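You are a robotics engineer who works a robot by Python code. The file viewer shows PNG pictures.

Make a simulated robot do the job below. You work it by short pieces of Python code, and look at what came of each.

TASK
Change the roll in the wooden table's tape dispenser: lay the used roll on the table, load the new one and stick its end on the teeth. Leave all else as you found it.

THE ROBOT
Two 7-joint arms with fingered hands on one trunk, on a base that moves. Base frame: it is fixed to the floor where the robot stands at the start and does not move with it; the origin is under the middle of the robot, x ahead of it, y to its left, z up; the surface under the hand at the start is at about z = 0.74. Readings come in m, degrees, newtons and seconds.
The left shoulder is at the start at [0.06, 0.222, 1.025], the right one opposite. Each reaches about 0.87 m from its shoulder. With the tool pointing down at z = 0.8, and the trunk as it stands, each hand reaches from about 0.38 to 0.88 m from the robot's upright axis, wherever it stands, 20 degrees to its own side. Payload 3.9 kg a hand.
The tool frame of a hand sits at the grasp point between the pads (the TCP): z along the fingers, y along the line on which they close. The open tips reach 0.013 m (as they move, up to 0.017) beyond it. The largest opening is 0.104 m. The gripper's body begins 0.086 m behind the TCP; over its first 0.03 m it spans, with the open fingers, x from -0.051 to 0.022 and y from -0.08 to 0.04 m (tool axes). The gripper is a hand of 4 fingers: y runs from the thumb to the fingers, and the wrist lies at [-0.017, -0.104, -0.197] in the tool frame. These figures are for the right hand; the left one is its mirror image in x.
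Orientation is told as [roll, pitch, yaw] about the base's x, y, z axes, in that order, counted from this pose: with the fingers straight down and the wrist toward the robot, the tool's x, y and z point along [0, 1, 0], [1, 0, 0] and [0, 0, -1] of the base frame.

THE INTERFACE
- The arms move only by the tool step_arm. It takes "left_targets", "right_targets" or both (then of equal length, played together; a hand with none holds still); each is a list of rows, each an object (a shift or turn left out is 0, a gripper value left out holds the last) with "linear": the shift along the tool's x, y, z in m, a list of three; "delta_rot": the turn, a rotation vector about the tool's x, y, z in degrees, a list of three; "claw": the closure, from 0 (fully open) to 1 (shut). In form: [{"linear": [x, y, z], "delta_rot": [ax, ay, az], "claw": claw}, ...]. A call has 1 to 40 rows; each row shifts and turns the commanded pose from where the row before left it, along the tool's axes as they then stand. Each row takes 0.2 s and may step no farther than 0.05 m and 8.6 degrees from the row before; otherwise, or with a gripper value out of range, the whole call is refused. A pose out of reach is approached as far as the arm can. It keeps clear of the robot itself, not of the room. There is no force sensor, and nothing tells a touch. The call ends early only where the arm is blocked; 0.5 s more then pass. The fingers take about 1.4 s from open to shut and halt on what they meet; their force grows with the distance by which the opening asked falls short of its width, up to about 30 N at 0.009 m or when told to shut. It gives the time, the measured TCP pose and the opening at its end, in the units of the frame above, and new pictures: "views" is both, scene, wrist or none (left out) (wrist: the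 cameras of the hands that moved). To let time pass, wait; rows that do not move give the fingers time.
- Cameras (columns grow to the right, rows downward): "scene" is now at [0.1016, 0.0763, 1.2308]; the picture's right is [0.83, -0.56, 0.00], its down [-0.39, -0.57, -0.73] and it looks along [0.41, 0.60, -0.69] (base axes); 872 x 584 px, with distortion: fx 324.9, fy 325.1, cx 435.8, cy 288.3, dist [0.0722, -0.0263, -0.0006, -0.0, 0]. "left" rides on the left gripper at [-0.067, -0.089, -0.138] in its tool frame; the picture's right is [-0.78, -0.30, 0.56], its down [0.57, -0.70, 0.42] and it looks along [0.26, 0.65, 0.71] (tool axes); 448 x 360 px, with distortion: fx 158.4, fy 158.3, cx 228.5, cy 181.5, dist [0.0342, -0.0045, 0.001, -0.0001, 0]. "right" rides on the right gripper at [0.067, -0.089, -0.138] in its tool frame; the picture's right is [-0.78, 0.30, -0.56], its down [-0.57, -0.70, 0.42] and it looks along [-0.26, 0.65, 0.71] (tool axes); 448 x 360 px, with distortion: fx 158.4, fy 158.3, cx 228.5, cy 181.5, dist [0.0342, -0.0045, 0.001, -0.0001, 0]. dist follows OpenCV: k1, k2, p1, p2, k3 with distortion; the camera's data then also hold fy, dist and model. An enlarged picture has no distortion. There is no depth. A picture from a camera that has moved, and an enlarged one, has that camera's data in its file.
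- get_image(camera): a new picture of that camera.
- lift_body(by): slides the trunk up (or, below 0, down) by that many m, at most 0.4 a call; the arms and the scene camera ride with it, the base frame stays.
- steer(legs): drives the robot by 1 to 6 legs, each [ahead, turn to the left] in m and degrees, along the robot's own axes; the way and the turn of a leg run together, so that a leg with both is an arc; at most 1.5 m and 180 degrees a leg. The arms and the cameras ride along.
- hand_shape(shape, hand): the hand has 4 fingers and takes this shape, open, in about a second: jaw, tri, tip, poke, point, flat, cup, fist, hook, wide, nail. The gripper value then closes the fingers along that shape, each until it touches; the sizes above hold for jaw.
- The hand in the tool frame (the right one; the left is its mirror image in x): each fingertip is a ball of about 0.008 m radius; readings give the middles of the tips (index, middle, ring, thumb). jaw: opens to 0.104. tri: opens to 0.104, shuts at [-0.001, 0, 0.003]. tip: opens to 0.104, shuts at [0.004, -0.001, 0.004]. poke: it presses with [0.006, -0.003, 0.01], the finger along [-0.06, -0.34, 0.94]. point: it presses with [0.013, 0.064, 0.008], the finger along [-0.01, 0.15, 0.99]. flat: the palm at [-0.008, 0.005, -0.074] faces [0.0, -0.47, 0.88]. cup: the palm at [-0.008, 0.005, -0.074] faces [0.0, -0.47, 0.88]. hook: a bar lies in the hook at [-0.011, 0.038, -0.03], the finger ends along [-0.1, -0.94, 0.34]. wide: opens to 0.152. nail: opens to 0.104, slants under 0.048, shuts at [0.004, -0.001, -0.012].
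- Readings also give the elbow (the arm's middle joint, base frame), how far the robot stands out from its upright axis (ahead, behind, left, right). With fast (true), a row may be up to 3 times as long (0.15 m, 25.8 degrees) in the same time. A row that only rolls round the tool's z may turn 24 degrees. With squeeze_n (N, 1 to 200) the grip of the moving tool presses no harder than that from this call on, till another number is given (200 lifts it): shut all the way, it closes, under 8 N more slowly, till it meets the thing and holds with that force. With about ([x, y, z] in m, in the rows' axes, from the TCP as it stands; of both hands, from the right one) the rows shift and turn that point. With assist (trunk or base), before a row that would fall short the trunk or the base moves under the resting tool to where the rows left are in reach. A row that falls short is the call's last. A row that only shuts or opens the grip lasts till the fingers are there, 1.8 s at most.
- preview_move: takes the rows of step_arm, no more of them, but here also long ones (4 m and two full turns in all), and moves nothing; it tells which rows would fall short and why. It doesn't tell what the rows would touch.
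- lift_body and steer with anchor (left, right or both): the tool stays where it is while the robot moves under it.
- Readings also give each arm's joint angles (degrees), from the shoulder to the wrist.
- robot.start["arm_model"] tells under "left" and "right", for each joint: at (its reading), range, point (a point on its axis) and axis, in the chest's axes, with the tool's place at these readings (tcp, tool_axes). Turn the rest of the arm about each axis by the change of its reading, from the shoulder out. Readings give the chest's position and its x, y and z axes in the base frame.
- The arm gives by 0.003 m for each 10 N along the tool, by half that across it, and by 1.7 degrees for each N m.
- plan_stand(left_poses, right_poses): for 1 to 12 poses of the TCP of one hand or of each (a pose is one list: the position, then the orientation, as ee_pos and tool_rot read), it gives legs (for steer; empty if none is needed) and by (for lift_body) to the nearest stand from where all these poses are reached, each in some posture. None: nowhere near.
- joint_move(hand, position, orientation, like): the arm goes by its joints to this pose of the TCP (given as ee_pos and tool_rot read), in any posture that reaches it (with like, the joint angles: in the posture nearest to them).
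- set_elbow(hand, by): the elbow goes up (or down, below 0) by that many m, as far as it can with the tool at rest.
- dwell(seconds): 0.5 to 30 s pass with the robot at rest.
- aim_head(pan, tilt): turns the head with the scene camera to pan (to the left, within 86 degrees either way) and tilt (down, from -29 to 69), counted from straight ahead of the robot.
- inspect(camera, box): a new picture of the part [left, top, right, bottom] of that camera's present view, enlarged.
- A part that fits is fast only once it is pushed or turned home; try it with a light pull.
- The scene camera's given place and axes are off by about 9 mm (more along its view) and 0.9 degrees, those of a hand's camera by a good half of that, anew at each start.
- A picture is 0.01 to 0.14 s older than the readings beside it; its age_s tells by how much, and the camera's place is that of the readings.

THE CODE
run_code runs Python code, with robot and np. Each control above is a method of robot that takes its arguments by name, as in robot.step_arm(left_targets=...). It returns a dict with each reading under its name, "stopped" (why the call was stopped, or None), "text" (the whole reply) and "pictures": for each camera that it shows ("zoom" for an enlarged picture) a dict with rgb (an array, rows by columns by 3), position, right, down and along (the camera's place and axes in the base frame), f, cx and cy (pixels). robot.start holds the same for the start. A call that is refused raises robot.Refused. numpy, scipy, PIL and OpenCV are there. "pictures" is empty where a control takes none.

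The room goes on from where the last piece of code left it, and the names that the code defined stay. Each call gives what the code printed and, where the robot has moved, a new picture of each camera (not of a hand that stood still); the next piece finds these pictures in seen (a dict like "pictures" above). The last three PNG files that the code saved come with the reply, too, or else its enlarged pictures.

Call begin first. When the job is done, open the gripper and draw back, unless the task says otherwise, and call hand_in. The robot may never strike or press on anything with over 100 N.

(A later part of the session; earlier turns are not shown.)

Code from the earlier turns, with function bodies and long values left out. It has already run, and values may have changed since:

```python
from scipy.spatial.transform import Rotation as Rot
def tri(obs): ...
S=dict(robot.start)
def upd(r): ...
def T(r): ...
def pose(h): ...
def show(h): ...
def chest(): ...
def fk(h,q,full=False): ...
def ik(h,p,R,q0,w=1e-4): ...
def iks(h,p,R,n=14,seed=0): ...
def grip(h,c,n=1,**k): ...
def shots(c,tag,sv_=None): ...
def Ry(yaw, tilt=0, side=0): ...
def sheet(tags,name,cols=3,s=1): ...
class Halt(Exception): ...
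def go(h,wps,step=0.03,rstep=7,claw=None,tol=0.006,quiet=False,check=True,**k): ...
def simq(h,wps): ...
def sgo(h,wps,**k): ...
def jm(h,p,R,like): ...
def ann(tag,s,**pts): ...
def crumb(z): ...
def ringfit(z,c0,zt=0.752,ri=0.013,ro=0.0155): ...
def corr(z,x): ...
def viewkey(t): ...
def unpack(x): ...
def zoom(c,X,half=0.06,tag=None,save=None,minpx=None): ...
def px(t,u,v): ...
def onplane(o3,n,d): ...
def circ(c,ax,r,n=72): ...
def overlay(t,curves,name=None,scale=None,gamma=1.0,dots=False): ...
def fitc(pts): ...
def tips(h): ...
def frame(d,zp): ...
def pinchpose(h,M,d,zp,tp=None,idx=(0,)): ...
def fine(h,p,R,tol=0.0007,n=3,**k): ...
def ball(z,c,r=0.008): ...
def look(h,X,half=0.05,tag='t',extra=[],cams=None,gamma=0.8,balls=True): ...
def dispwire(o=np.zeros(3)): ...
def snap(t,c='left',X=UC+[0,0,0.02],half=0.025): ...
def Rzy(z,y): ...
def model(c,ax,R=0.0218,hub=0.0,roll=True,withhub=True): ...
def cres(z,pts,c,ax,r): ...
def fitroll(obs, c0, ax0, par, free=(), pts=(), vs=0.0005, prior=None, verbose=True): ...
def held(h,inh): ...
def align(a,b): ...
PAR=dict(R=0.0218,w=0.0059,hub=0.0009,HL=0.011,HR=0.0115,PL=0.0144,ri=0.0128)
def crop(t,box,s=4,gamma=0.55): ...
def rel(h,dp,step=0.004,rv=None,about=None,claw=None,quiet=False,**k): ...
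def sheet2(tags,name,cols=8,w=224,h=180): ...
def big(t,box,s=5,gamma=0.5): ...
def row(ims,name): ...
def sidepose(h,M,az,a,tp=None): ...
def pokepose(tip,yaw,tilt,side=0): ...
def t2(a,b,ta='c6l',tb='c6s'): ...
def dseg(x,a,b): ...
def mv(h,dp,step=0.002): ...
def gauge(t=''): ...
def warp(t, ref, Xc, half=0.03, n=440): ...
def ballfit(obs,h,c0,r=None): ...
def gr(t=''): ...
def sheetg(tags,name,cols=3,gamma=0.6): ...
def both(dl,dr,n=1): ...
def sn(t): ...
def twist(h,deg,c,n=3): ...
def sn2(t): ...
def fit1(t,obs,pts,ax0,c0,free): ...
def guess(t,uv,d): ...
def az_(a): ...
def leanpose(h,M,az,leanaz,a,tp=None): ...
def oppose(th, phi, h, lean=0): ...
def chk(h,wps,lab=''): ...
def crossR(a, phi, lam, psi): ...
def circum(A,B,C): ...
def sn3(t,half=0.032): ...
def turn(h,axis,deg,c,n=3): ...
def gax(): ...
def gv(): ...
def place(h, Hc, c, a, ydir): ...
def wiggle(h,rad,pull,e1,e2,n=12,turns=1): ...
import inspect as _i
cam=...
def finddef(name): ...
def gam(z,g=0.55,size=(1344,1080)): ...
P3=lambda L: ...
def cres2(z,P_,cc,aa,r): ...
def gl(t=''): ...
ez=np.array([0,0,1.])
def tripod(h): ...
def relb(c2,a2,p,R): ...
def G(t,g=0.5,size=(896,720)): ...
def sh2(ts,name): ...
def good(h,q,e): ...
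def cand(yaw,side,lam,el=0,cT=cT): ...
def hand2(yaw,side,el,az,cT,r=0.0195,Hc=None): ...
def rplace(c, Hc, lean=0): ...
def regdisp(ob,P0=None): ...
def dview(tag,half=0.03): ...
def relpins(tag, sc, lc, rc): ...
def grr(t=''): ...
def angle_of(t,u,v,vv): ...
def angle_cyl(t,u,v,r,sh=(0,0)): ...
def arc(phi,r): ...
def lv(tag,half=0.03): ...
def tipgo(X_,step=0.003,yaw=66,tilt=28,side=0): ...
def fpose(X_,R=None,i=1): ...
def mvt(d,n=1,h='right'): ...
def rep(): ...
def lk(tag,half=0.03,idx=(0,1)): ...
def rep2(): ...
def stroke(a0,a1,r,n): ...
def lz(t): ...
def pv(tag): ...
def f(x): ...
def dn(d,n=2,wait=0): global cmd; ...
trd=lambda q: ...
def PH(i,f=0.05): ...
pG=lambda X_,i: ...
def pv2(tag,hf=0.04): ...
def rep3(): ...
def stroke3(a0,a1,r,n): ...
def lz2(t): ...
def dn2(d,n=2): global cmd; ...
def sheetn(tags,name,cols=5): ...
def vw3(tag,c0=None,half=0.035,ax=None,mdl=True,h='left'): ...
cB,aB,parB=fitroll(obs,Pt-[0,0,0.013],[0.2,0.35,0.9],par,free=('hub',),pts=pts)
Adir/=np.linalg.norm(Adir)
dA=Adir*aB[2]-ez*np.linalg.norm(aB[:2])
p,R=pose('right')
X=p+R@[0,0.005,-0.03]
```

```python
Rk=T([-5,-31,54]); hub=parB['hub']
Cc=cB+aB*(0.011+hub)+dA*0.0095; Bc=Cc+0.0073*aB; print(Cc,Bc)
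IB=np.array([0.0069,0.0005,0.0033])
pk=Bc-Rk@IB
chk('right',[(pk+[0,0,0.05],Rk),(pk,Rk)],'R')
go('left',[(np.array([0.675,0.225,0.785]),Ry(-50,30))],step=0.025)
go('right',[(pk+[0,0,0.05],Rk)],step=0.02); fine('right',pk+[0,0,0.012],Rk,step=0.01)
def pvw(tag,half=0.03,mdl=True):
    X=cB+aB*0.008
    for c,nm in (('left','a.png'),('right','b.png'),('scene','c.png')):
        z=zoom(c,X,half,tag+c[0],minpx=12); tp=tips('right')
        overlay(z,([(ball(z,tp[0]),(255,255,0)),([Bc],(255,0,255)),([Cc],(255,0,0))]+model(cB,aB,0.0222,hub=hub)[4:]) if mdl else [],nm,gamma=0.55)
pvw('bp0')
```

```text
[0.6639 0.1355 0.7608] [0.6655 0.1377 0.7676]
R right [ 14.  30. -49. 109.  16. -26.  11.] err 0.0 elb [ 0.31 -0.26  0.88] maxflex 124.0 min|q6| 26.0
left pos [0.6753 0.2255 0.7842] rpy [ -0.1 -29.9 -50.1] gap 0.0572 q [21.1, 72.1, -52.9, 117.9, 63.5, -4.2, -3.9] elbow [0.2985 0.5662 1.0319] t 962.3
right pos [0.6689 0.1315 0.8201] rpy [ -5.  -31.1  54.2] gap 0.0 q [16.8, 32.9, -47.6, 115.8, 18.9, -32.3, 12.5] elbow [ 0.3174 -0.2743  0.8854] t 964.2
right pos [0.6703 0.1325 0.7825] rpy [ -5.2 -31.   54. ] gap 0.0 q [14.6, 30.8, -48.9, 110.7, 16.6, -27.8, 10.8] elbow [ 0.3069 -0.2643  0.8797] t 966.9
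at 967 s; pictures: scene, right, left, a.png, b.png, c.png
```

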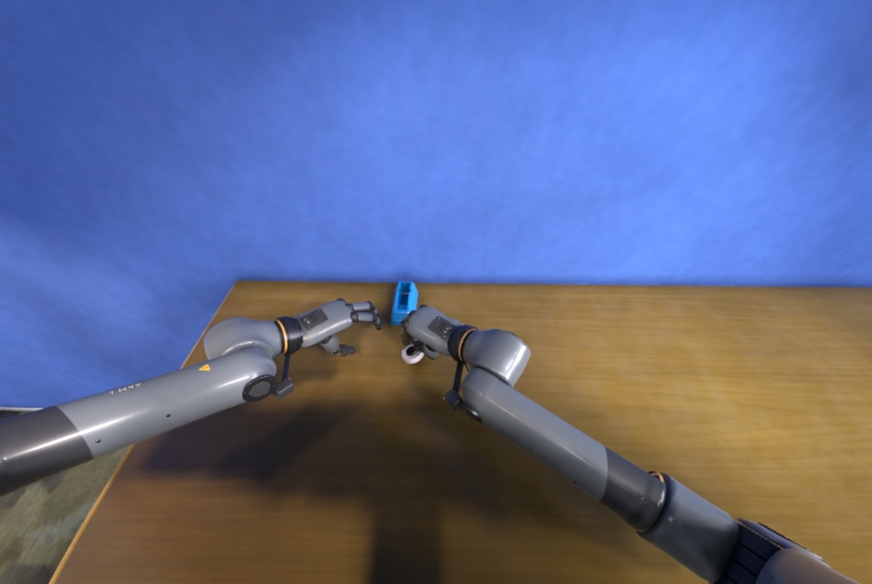

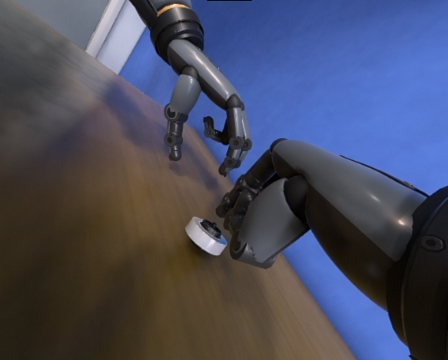

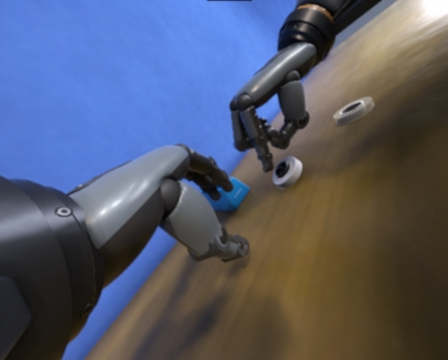

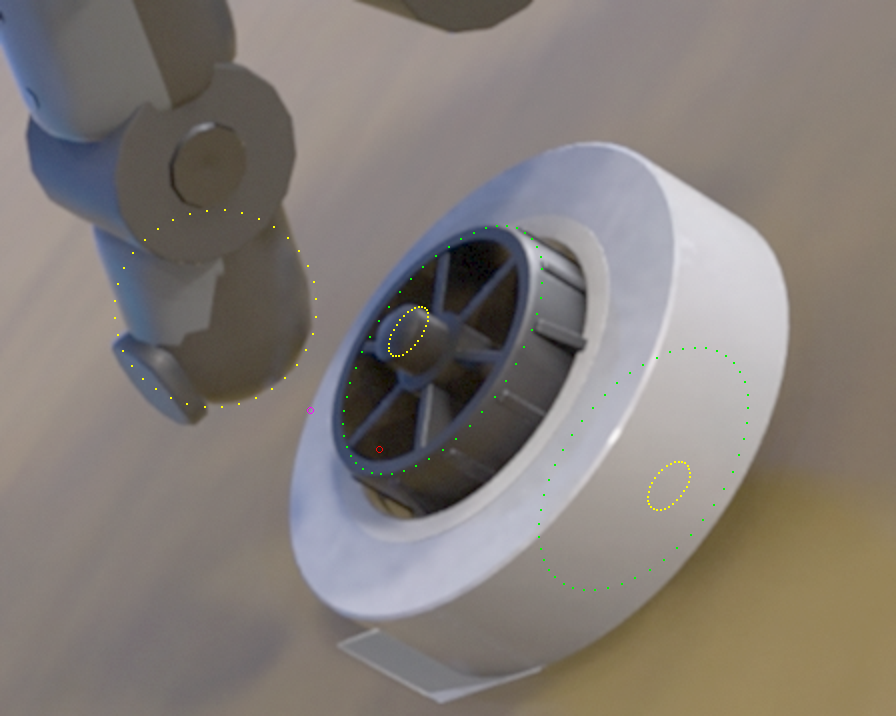

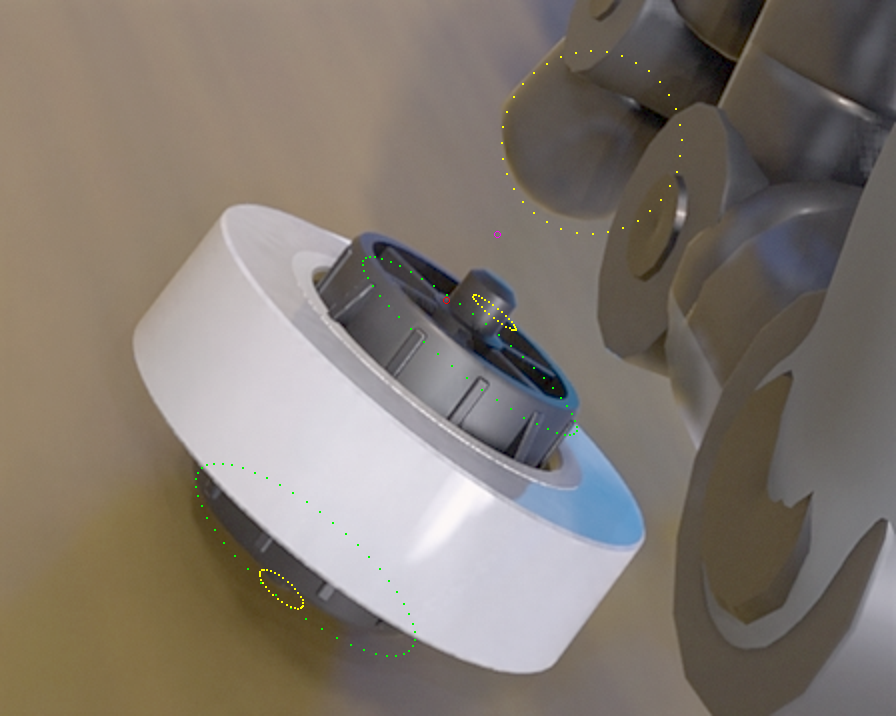

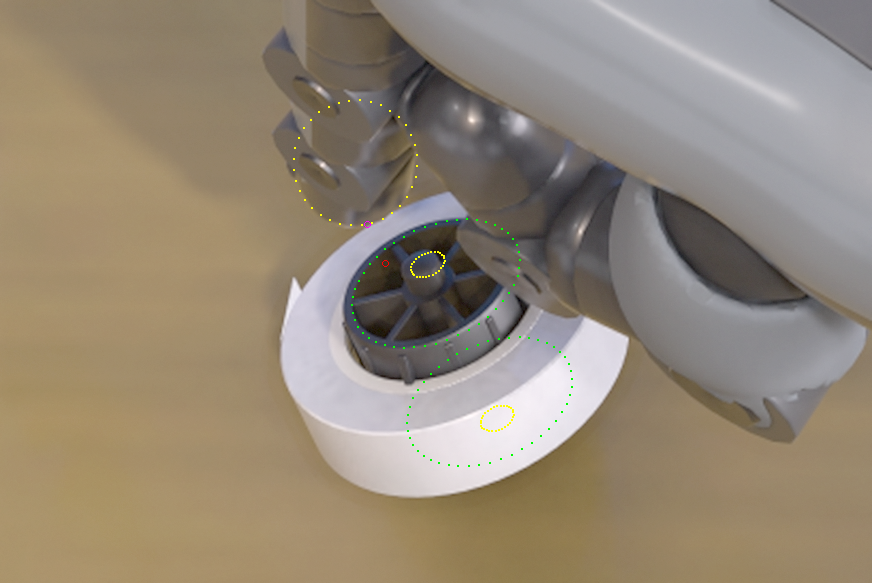

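```python
K,er=tri([px('bp0r',650,222),px('bp0s',505,270)]); print(K,er)
Bm,er=tri([px('bp0l',218,312),px('bp0r',583,135)]); print('ball',Bm,er)
Pn,er=tri([px('bp0l',400,328),px('bp0r',489,291),px('bp0s',422,264)]); print('pin',Pn,er,'model',cB+aB*(hub+0.0144))
print('knuckle rel ball',(K-Bm)*1e3,'fwd',(K-Bm)@Adir*1e3,'side',(K-Bm)@np.cross(ez,Adir)*1e3)
print('ball rel pin: fwd',(Bm-Pn)@Adir*1e3,'side',(Bm-Pn)@np.cross(ez,Adir)*1e3,'z',(Bm-Pn)[2]*1e3,' target',(Bc-(cB+aB*(hub+0.0144)))@Adir*1e3,(Bc-(cB+aB*(hub+0.0144)))[2]*1e3)
```

```text
[0.6413 0.1179 0.7934] [8.729173511888843e-05, 8.72917351188206e-05]
ball [0.6659 0.1394 0.7799] [3.874112983692594e-05, 3.8741129836698265e-05]
pin [0.6588 0.1305 0.7685] [0.00024861248500311997, 0.0003961285979460421, 0.0004083896966896983] model [0.6595 0.1294 0.7675]
knuckle rel ball [-24.6097 -21.5274  13.5525] fwd -31.894130130847515 side 7.199403314439299
ball rel pin: fwd 11.359103489393219 side -0.4860866185192434 z 11.339248140723068  target 10.268675571001937 0.11959104276071386
at 967 s; pictures: none, as the robot has not moved
```

```python
p,R=pose('right'); ballp=p+R@IB
Rk=T([-5,-25,54]); tgt=ballp-0.0008*Adir+0.0005*np.cross(ez,Adir)
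go('right',[(tgt-Rk@IB,Rk)],step=0.004,check=False,quiet=True)
mvt([0,0,-0.008],4)
p_0,R_0=pose('right'); cmd=np.zeros(3)
def dn3(d,n=2,tag=None):
    global cmd
    d=np.array(d,float); cmd=cmd+d
    r_=upd(robot.step_arm(right_targets=[{'linear':list(map(float,R_0.T@d/n))}]*n))
    p,R=pose('right'); lag=p-(p_0+cmd); lt=R_0.T@lag; F=np.array([lt[0]/0.15,lt[1]/0.15,lt[2]/0.3])*1e3
    rv=np.degrees(Rot.from_matrix(R@R_0.T).as_rotvec()); sd=np.cross(ez,Adir)
    print('cmd %.1f'%(cmd[2]*1e3),'lag f/s/z',np.round(np.array([lag@Adir,lag@sd,lag[2]])*1e3,1),'F',np.round(R_0@F,0),'rot',np.round(rv,1),'idx',S['right_fingertips'][0],'t',S['time_s'],r_.get('stopped'))
    if tag: zoom('left',cB+aB*0.008,0.026,tag,minpx=12)
for i in range(4): dn3([0,0,-0.0028],2,'n%d'%i)
sh2(['n0','n1','n2','n3'],'a.png')
```

```text
cmd -2.8 lag f/s/z [ 1.1 -0.7 -1.2] F [ 6.  1. -3.] rot [0. 0. 0.] idx [0.0069, 0.0011, 0.0031] t 969.5 None
cmd -5.6 lag f/s/z [ 0.8 -0.8 -1.4] F [ 6. -1. -4.] rot [ 0.2 -0.1 -0.1] idx [0.0069, 0.0011, 0.0031] t 970.5 None
cmd -8.4 lag f/s/z [ 0.7 -1.   1.6] F [10.  1.  7.] rot [ 0.1 -0.2 -0.1] idx [0.0069, 0.0011, 0.0031] t 971.0 None
cmd -11.2 lag f/s/z [2.4 0.7 2.2] F [ 7. 17. 12.] rot [ 0.3 -0.2  0. ] idx [0.0069, 0.0011, 0.0031] t 971.6 None
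at 972 s; pictures: scene, right, a.png
```

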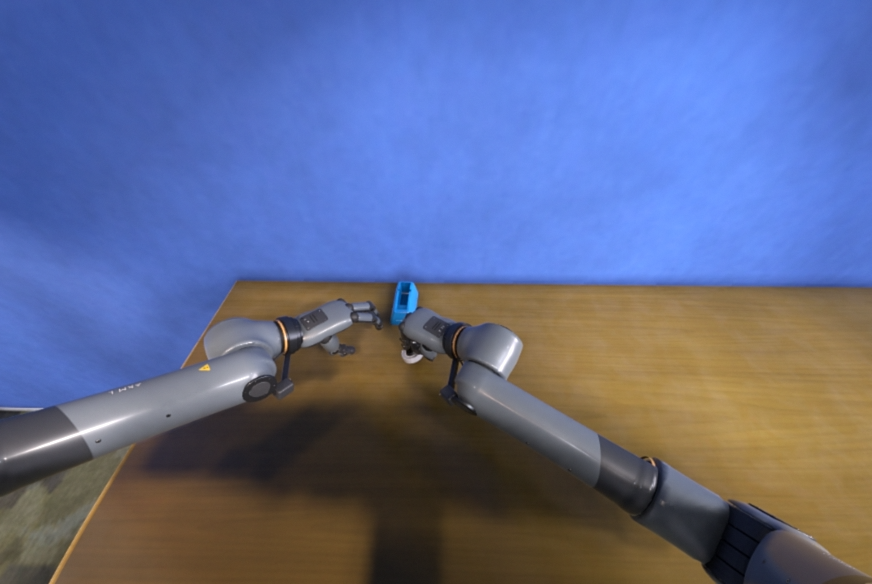

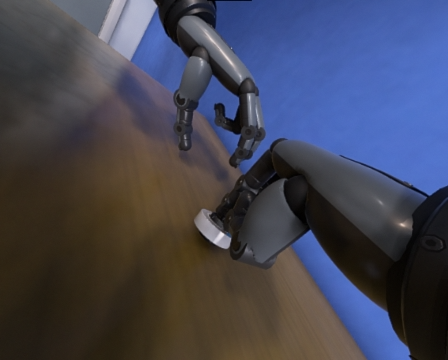

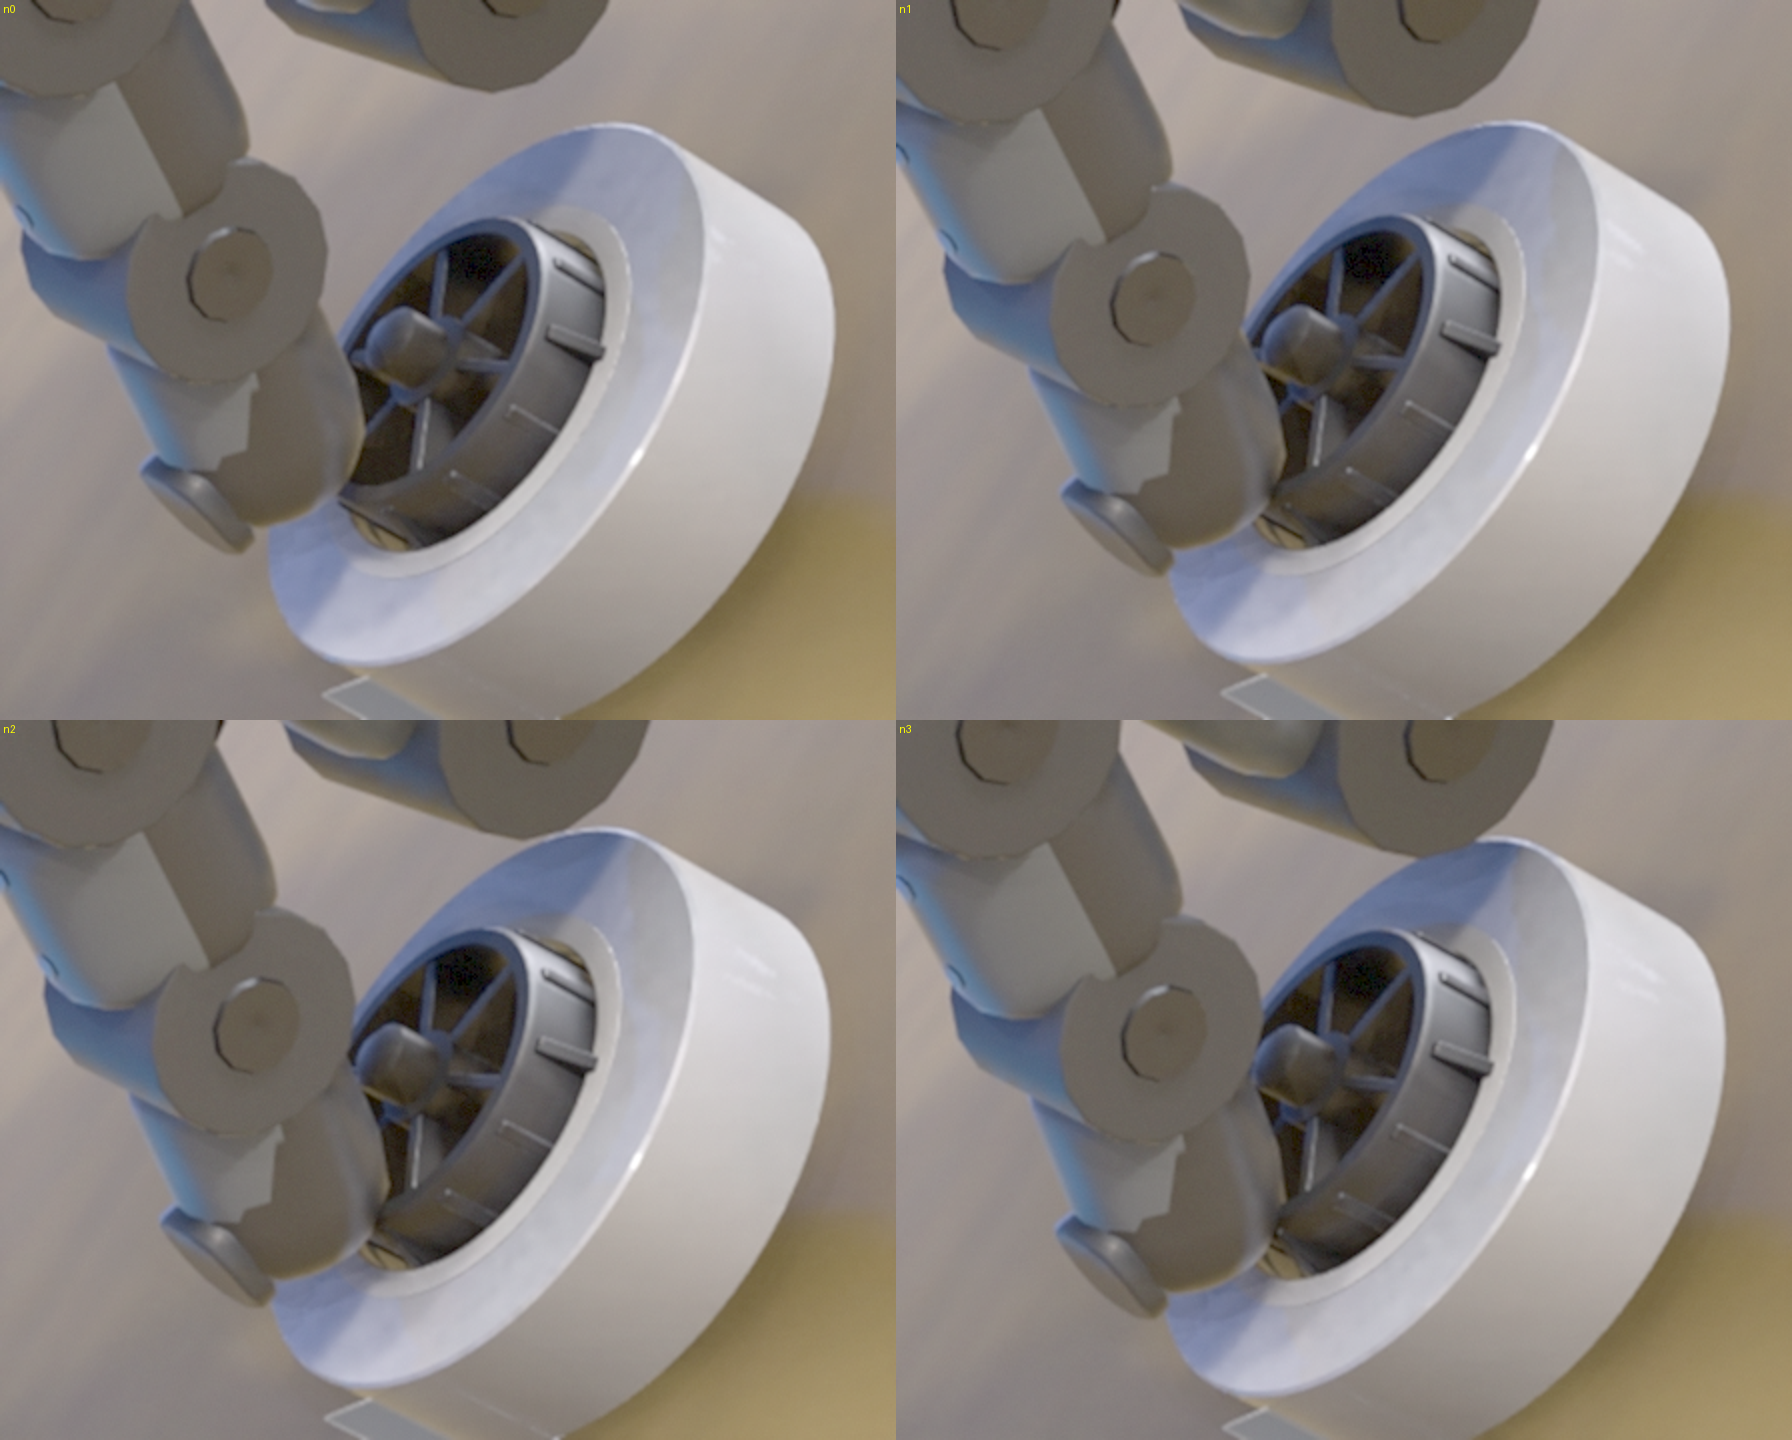

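```python
for i in range(4): dn3(np.array([0,0,-0.0025])+0.0002*Adir,2,'n%d'%(4+i))
sh2(['n4','n5','n6','n7'],'a.png'); zoom('right',cB+aB*0.008,0.03,'n7r',minpx=12); overlay('n7r',[],'b.png',gamma=0.55)
```

```text
cmd -13.7 lag f/s/z [2.3 0.2 5.7] F [12. 18. 25.] rot [ 0.4 -0.4 -0. ] idx [0.0067, 0.0007, 0.0029] t 972.4 None
cmd -16.2 lag f/s/z [ 0.6 -0.6  3.6] F [ 9.  4. 15.] rot [-0.  -0.2 -0.1] idx [0.0074, 0.0002, 0.0037] t 973.1 None
cmd -18.7 lag f/s/z [ 0.4 -1.2  5.8] F [13.  2. 24.] rot [-0.1 -0.1  0.1] idx [0.0066, 0.0009, 0.0031] t 974.0 None
cmd -21.2 lag f/s/z [-0.3 -0.6  8.1] F [10.  3. 32.] rot [-0.2 -0.1  0.2] idx [0.0065, 0.0025, 0.0036] t 974.9 None
at 975 s; pictures: scene, right, a.png, b.png
```

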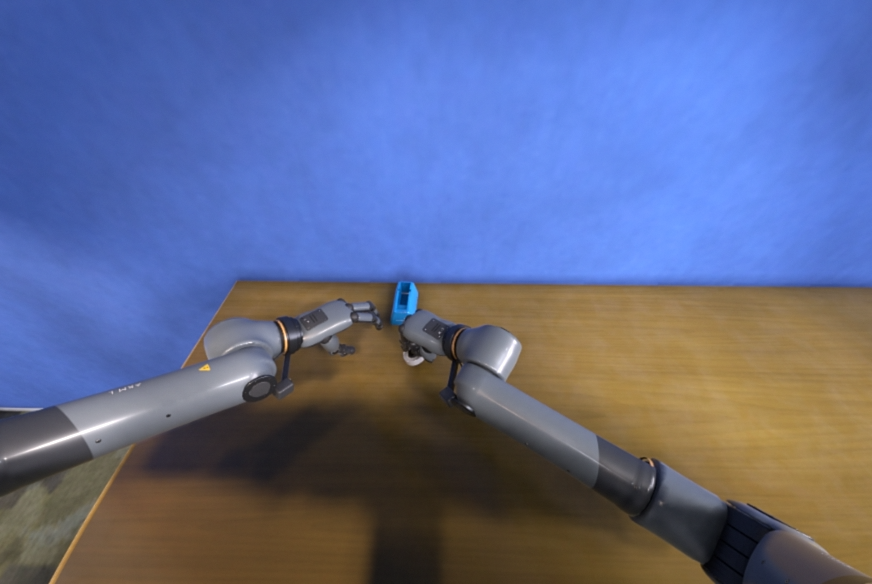

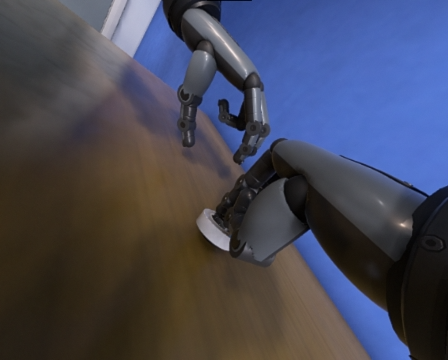

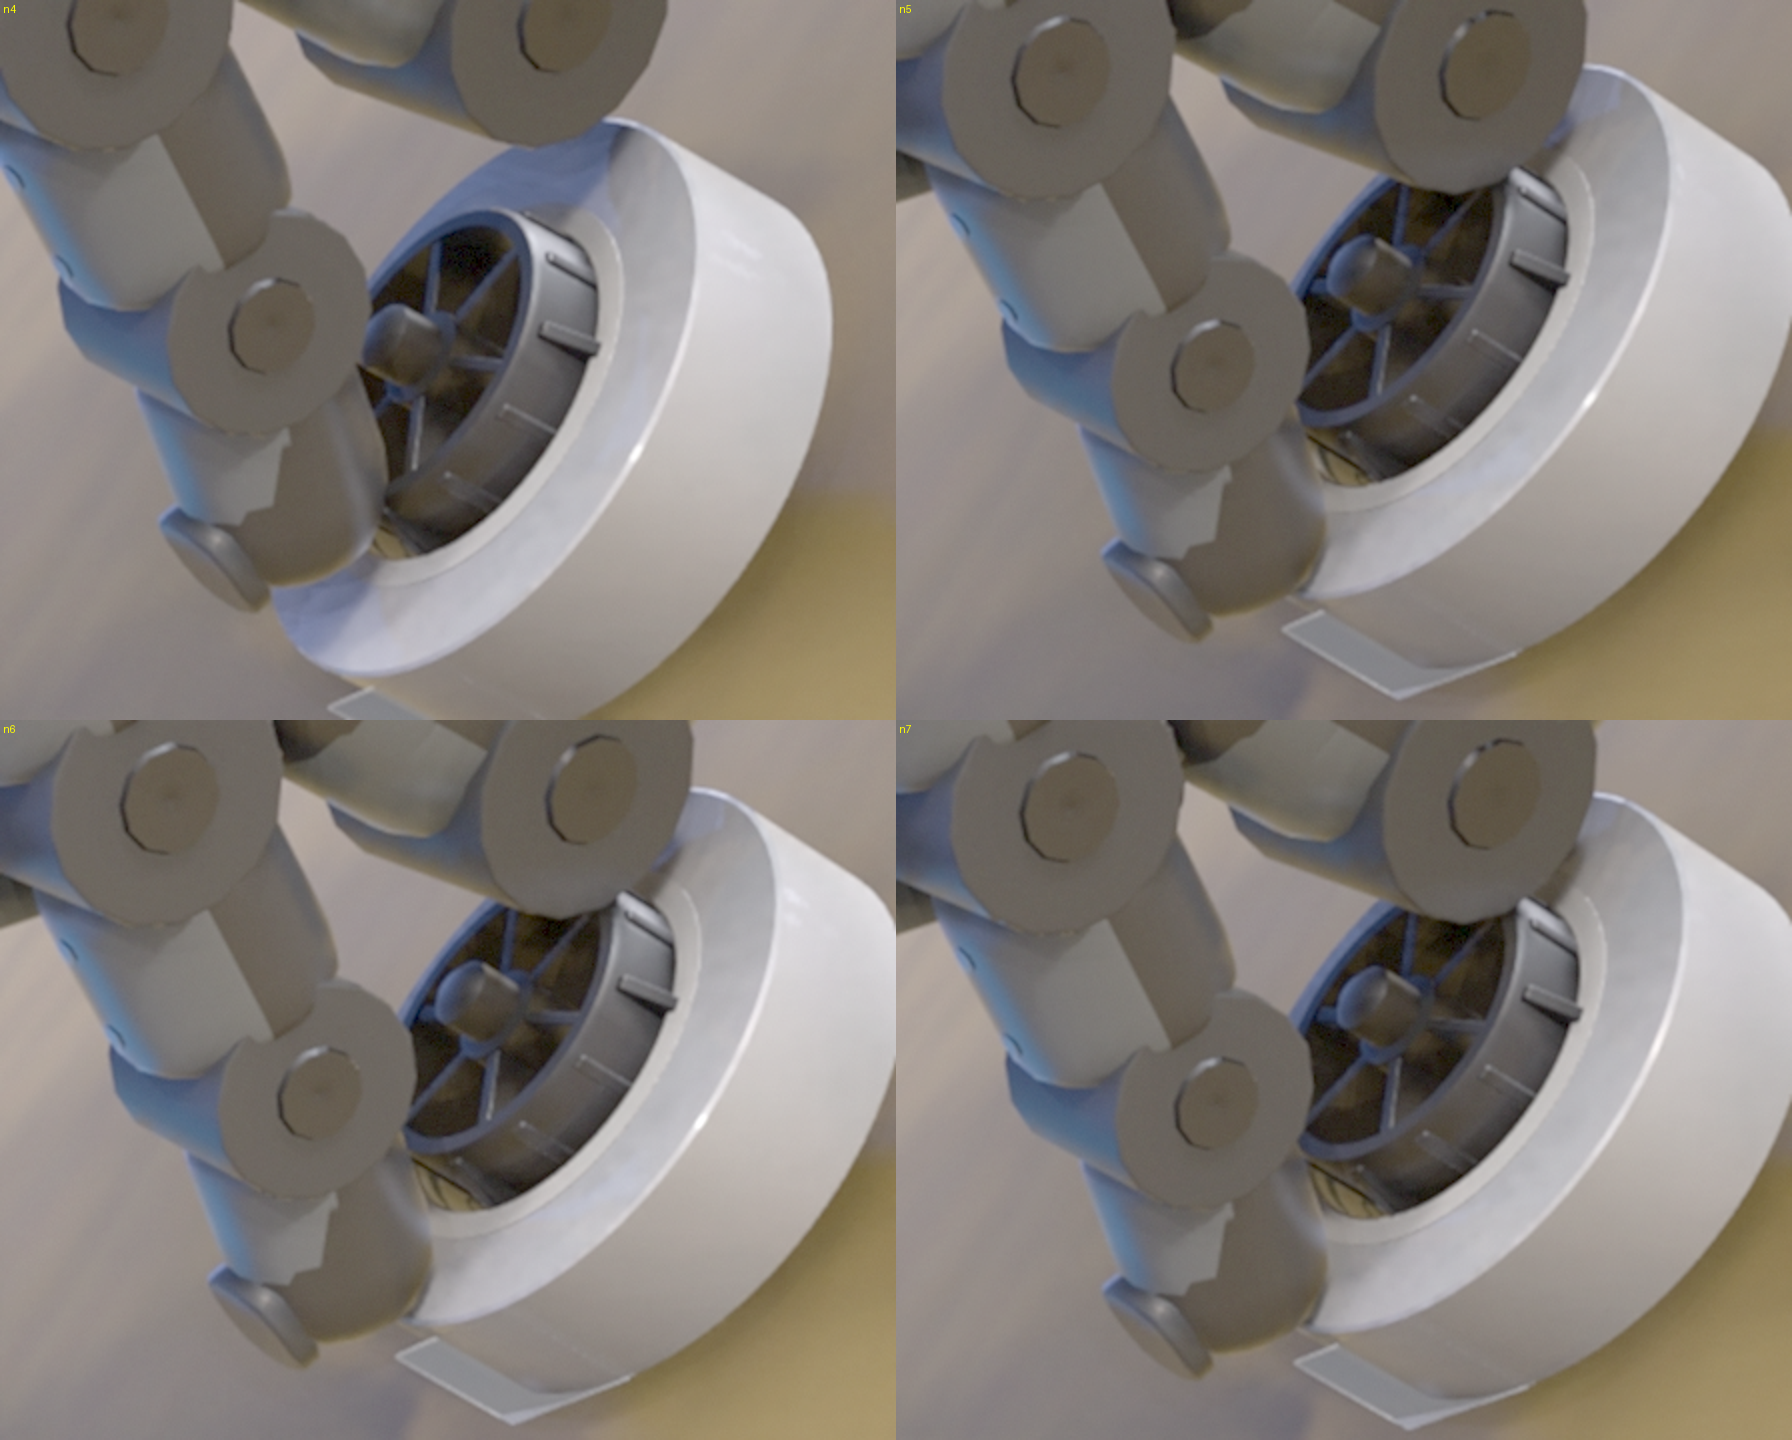

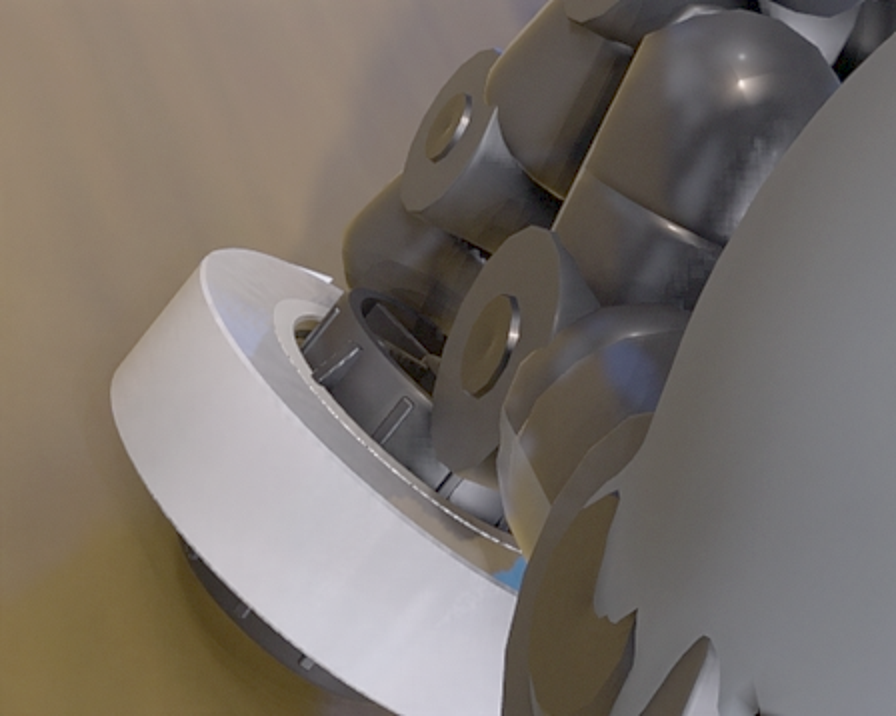

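```python
mvt([0,0,0.012],6); mvt([0,0,0.022],4); upd(robot.dwell(seconds=1.0)); show('right')
X=cB+aB*0.004-0.007*Adir
zoom('right',X,0.033,'tb1r'); zoom('left',X,0.033,'tb1l'); zoom('scene',X,0.03,'tb1s',minpx=14)
for t,n in (('tb1r','a'),('tb1l','b'),('tb1s','c')): overlay(t,[],n+'.png',gamma=0.55)
```

```text
right pos [0.6696 0.1337 0.7885] rpy [ -4.4 -25.1  54. ] gap 0.0 q [19.3, 31.6, -50.1, 112.0, 19.9, -36.2, 12.4] elbow [ 0.3296 -0.2678  0.8888] t 978.7
at 979 s; pictures: scene, right, a.png, b.png, c.png
```

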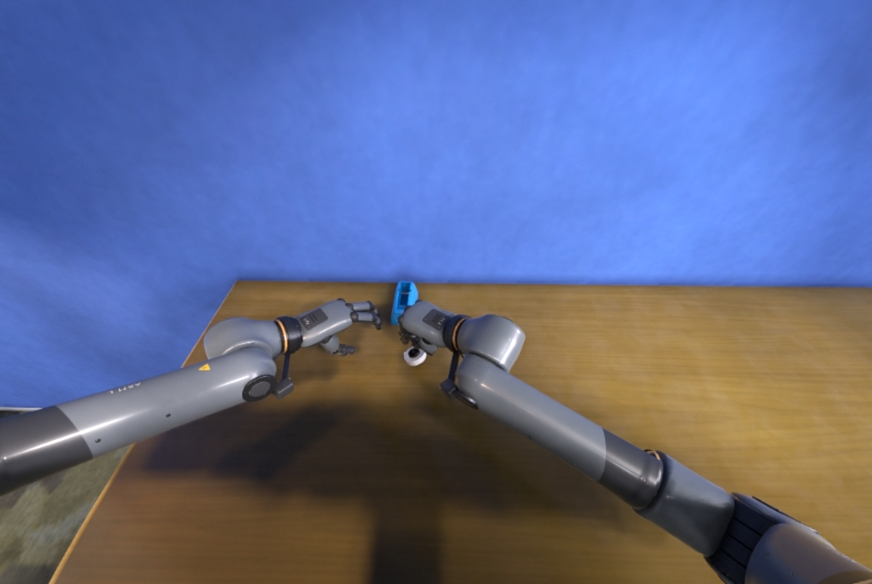

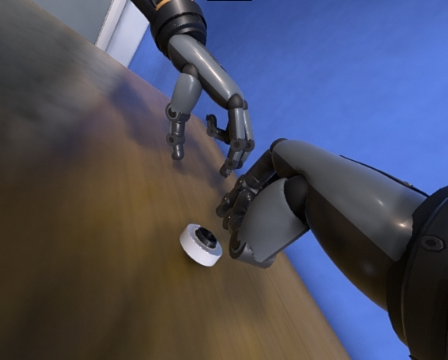

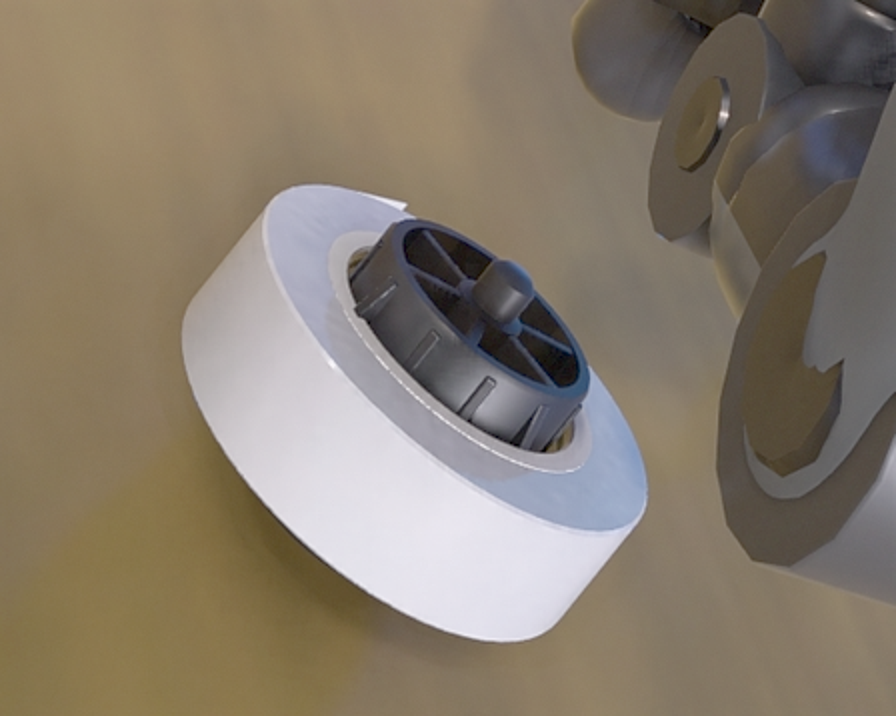

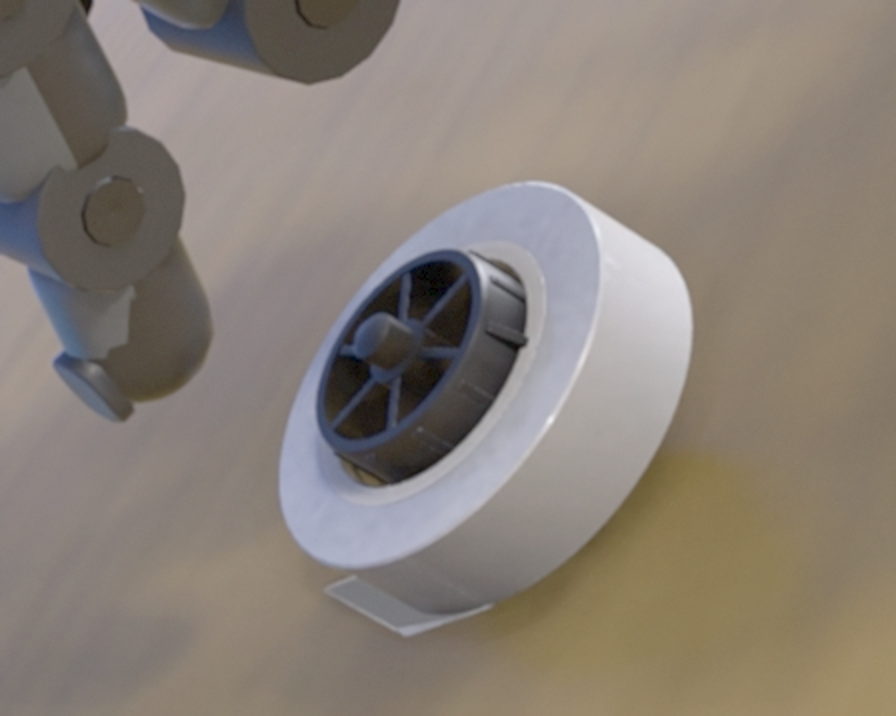

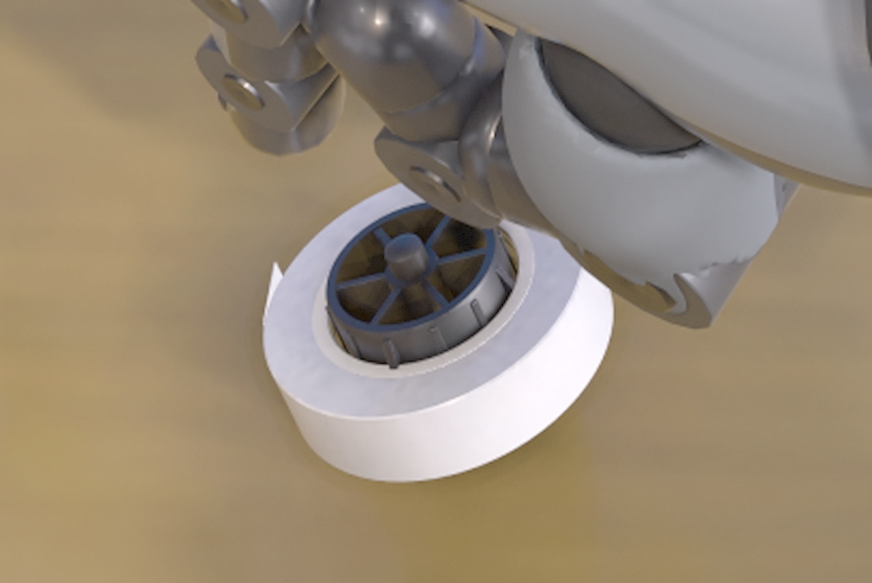

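```python
Pn,er=tri([px('tb1r',514,280),px('tb1l',371,333),px('tb1s',404,247)]); print(Pn,er)
Bm,er=tri([px('tb1l',141,328),px('tb1r',643,50)]); print(Bm,er,tips('right')[0])
pts=[('tb1r','hub+PL',(514,280)),('tb1l','hub+PL',(371,333)),('tb1s','hub+PL',(404,247))]
obs=[('tb1l','w','R',[(530,181),(430,222),(330,335),(279,470),(310,552),(360,568),(480,505),(570,390),(600,260)]),
     ('tb1s','w','R',[(330,217),(275,280),(264,340),(290,395),(370,418),(480,385),(560,310)]),
     ('tb1s','-w','R',[(612,330),(570,410),(480,467),(400,481),(330,462)]),
     ('tb1l','-w','R',[(692,330),(665,435),(600,530),(520,595)]),
     ('tb1r','w','R',[(300,184),(265,230),(330,362),(460,475),(590,532),(647,490)]),
     ('tb1r','-w','R',[(182,335),(215,435),(310,548),(420,620),(500,642)])]
par=dict(PAR); par['hub']=-0.0005
cB,aB,parB=fitroll(obs,Pn-[0,0,0.013],aB,par,free=('hub',),pts=pts)
Adir=aB.copy(); Adir[2]=0; Adir/=np.linalg.norm(Adir); print('A az',np.degrees(np.arctan2(Adir[1],Adir[0])),'tilt',np.degrees(np.arccos(aB[2])))
sd=np.cross(ez,Adir); print('ball rel pin f/s/z',np.array([(Bm-Pn)@Adir,(Bm-Pn)@sd,(Bm-Pn)[2]])*1e3)
```

```text
[0.6557 0.1252 0.7671] [0.00039577623178639723, 0.0006938879087766778, 0.00035531132144263605]
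[0.667  0.1401 0.7836] [0.00042751567061041876, 0.00042751567061031153] [0.6648 0.1389 0.7851]
c [0.6529 0.1208 0.7541] ax [0.2068 0.3106 0.9278] {'hub': np.float64(-0.64)} rms 1.12 sd [0.43 0.33 0.4  0.18 0.2  0.11] {'tb1l': array([ 1. , -0.1, -0. ]), 'tb1r': array([-0.5, -0.2,  0. ]), 'tb1s': array([-0.3,  0.3,  0. ])}
A az 56.3404544751077 tilt 21.910466795669088
ball rel pin f/s/z [18.6796 -1.0973 16.5556]
at 979 s; pictures: none, as the robot has not moved
```

```python
p,R=pose('right'); ballp=p+R@IB
Rk=T([-5,-21,56]); tgt=ballp-0.0102*Adir+0.0011*sd+[0,0,-0.006]
go('right',[(tgt-Rk@IB,Rk)],step=0.004,check=False,quiet=True)
mvt([0,0,-0.007],4)
X=cB+aB*0.010
zoom('right',X,0.026,'tb2r'); zoom('left',X,0.026,'tb2l',minpx=12); zoom('scene',X,0.026,'tb2s',minpx=12)
for t,n in (('tb2r','a'),('tb2l','b'),('tb2s','c')): overlay(t,[],n+'.png',gamma=0.55)
```

```text
at 981 s; pictures: scene, right, a.png, b.png, c.png
```

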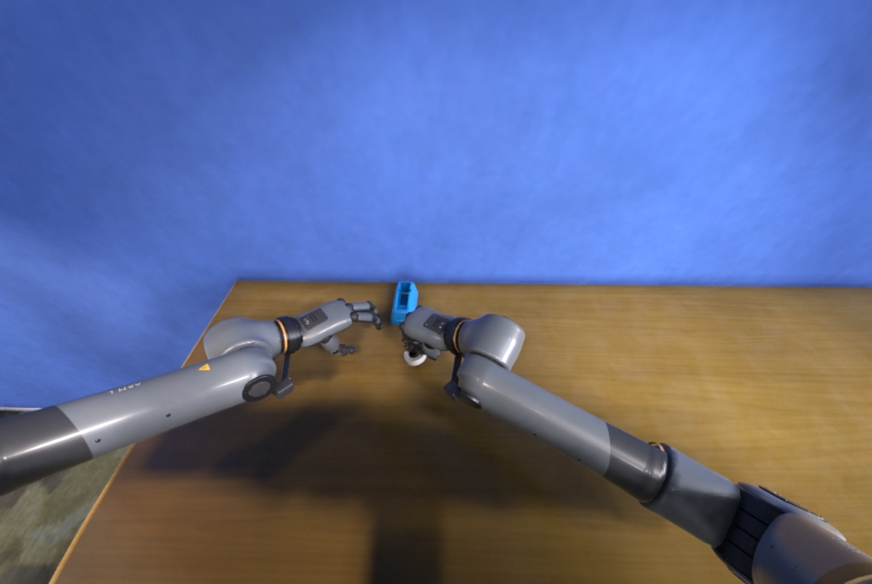

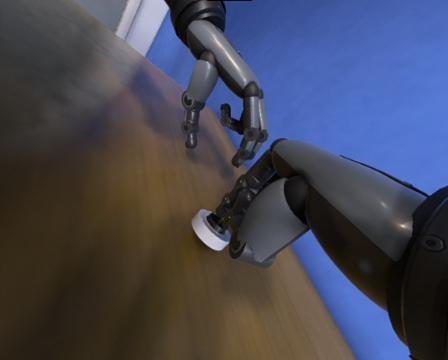

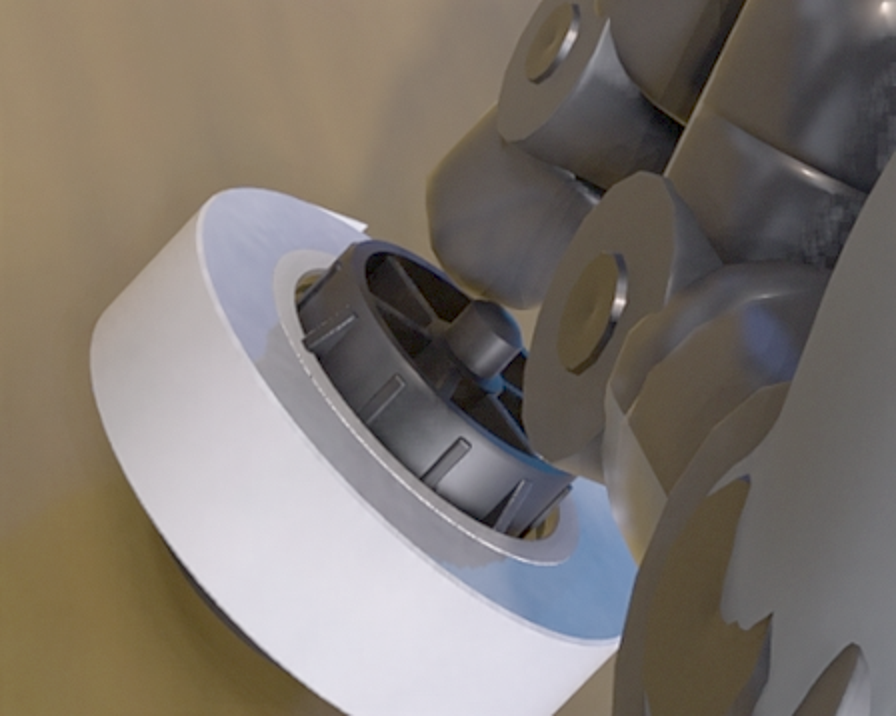

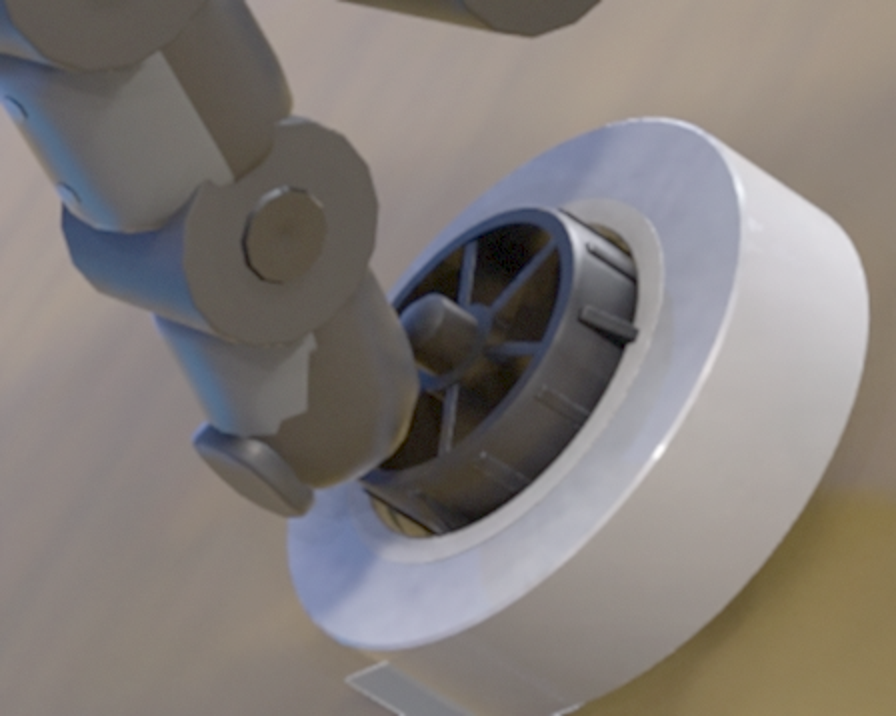

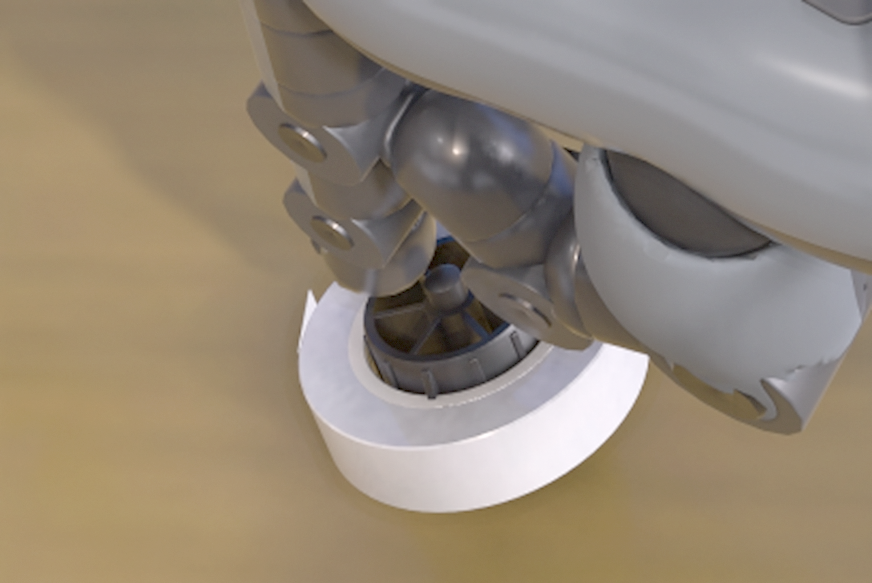

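```python
Pn,er=tri([px('tb2l',421,321),px('tb2r',497,325)]); Bm,e2=tri([px('tb2l',322,388),px('tb2r',517,220)])
d_=np.array([(Bm-Pn)@Adir,(Bm-Pn)@sd,(Bm-Pn)[2]]); print(d_*1e3,er,e2)
corr=(0.0082-d_[0])*Adir-d_[1]*sd; print(corr*1e3)
if np.linalg.norm(corr)<0.003: mvt(corr,1)
p_0,R_0=pose('right'); cmd=np.zeros(3)
dn3([0,0,-0.003],2,'o0')
for i in range(3): dn3(np.array([0,0,-0.003])-0.0002*Adir,2,'o%d'%(i+1))
sh2(['o0','o1','o2','o3'],'a.png')
```

```text
[9.146  0.9746 1.7932] [3.49492918436272e-05, 3.4949291843320595e-05] [0.0002659174413287804, 0.00026591744132889504]
[ 0.2869 -1.3276 -0.    ]
cmd -3.0 lag f/s/z [ 0.2 -1.5  1.9] F [10. -3.  8.] rot [0. 0. 0.] idx [0.0072, -0.0002, 0.0031] t 981.9 None
Traceback (most recent call last):
  File "code320", line 6, in <module>
    dn3([0,0,-0.003],2,'o0')
    ~~~^^^^^^^^^^^^^^^^^^^^^
  File "code315", line 13, in dn3
    if tag: zoom('left',cB+aB*0.008,0.026,tag,minpx=12)
            ~~~~^^^^^^^^^^^^^^^^^^^^^^^^^^^^^^^^^^^^^^^
  File "code27", line 12, in zoom
    r=upd(robot.get_image(camera=c)); p=cam(r['pictures'][c],c)
                                        ~~~^^^^^^^^^^^^^^^^^^^^
TypeError: 'numpy.ndarray' object is not callable
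at 982 s; pictures: scene
```

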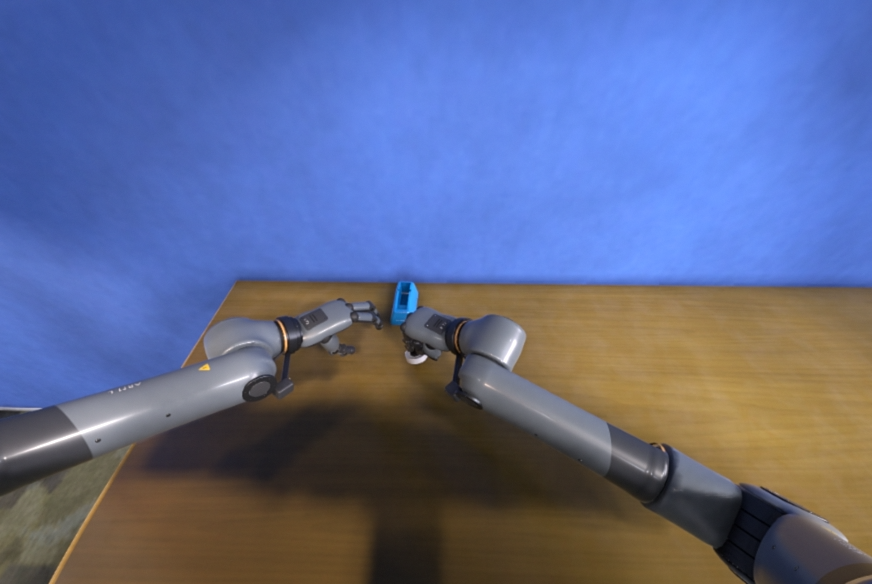

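```python
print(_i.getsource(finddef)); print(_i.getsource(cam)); print(finddef('corr'))
```

```text
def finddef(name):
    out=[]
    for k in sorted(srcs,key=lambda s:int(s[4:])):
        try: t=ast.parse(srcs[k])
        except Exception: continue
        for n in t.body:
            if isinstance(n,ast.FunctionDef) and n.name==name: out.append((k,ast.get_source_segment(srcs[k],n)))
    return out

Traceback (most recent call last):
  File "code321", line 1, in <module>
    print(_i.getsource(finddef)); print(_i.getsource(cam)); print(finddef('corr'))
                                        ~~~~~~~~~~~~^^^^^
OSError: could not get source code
at 982 s; pictures: none, as the robot has not moved
```

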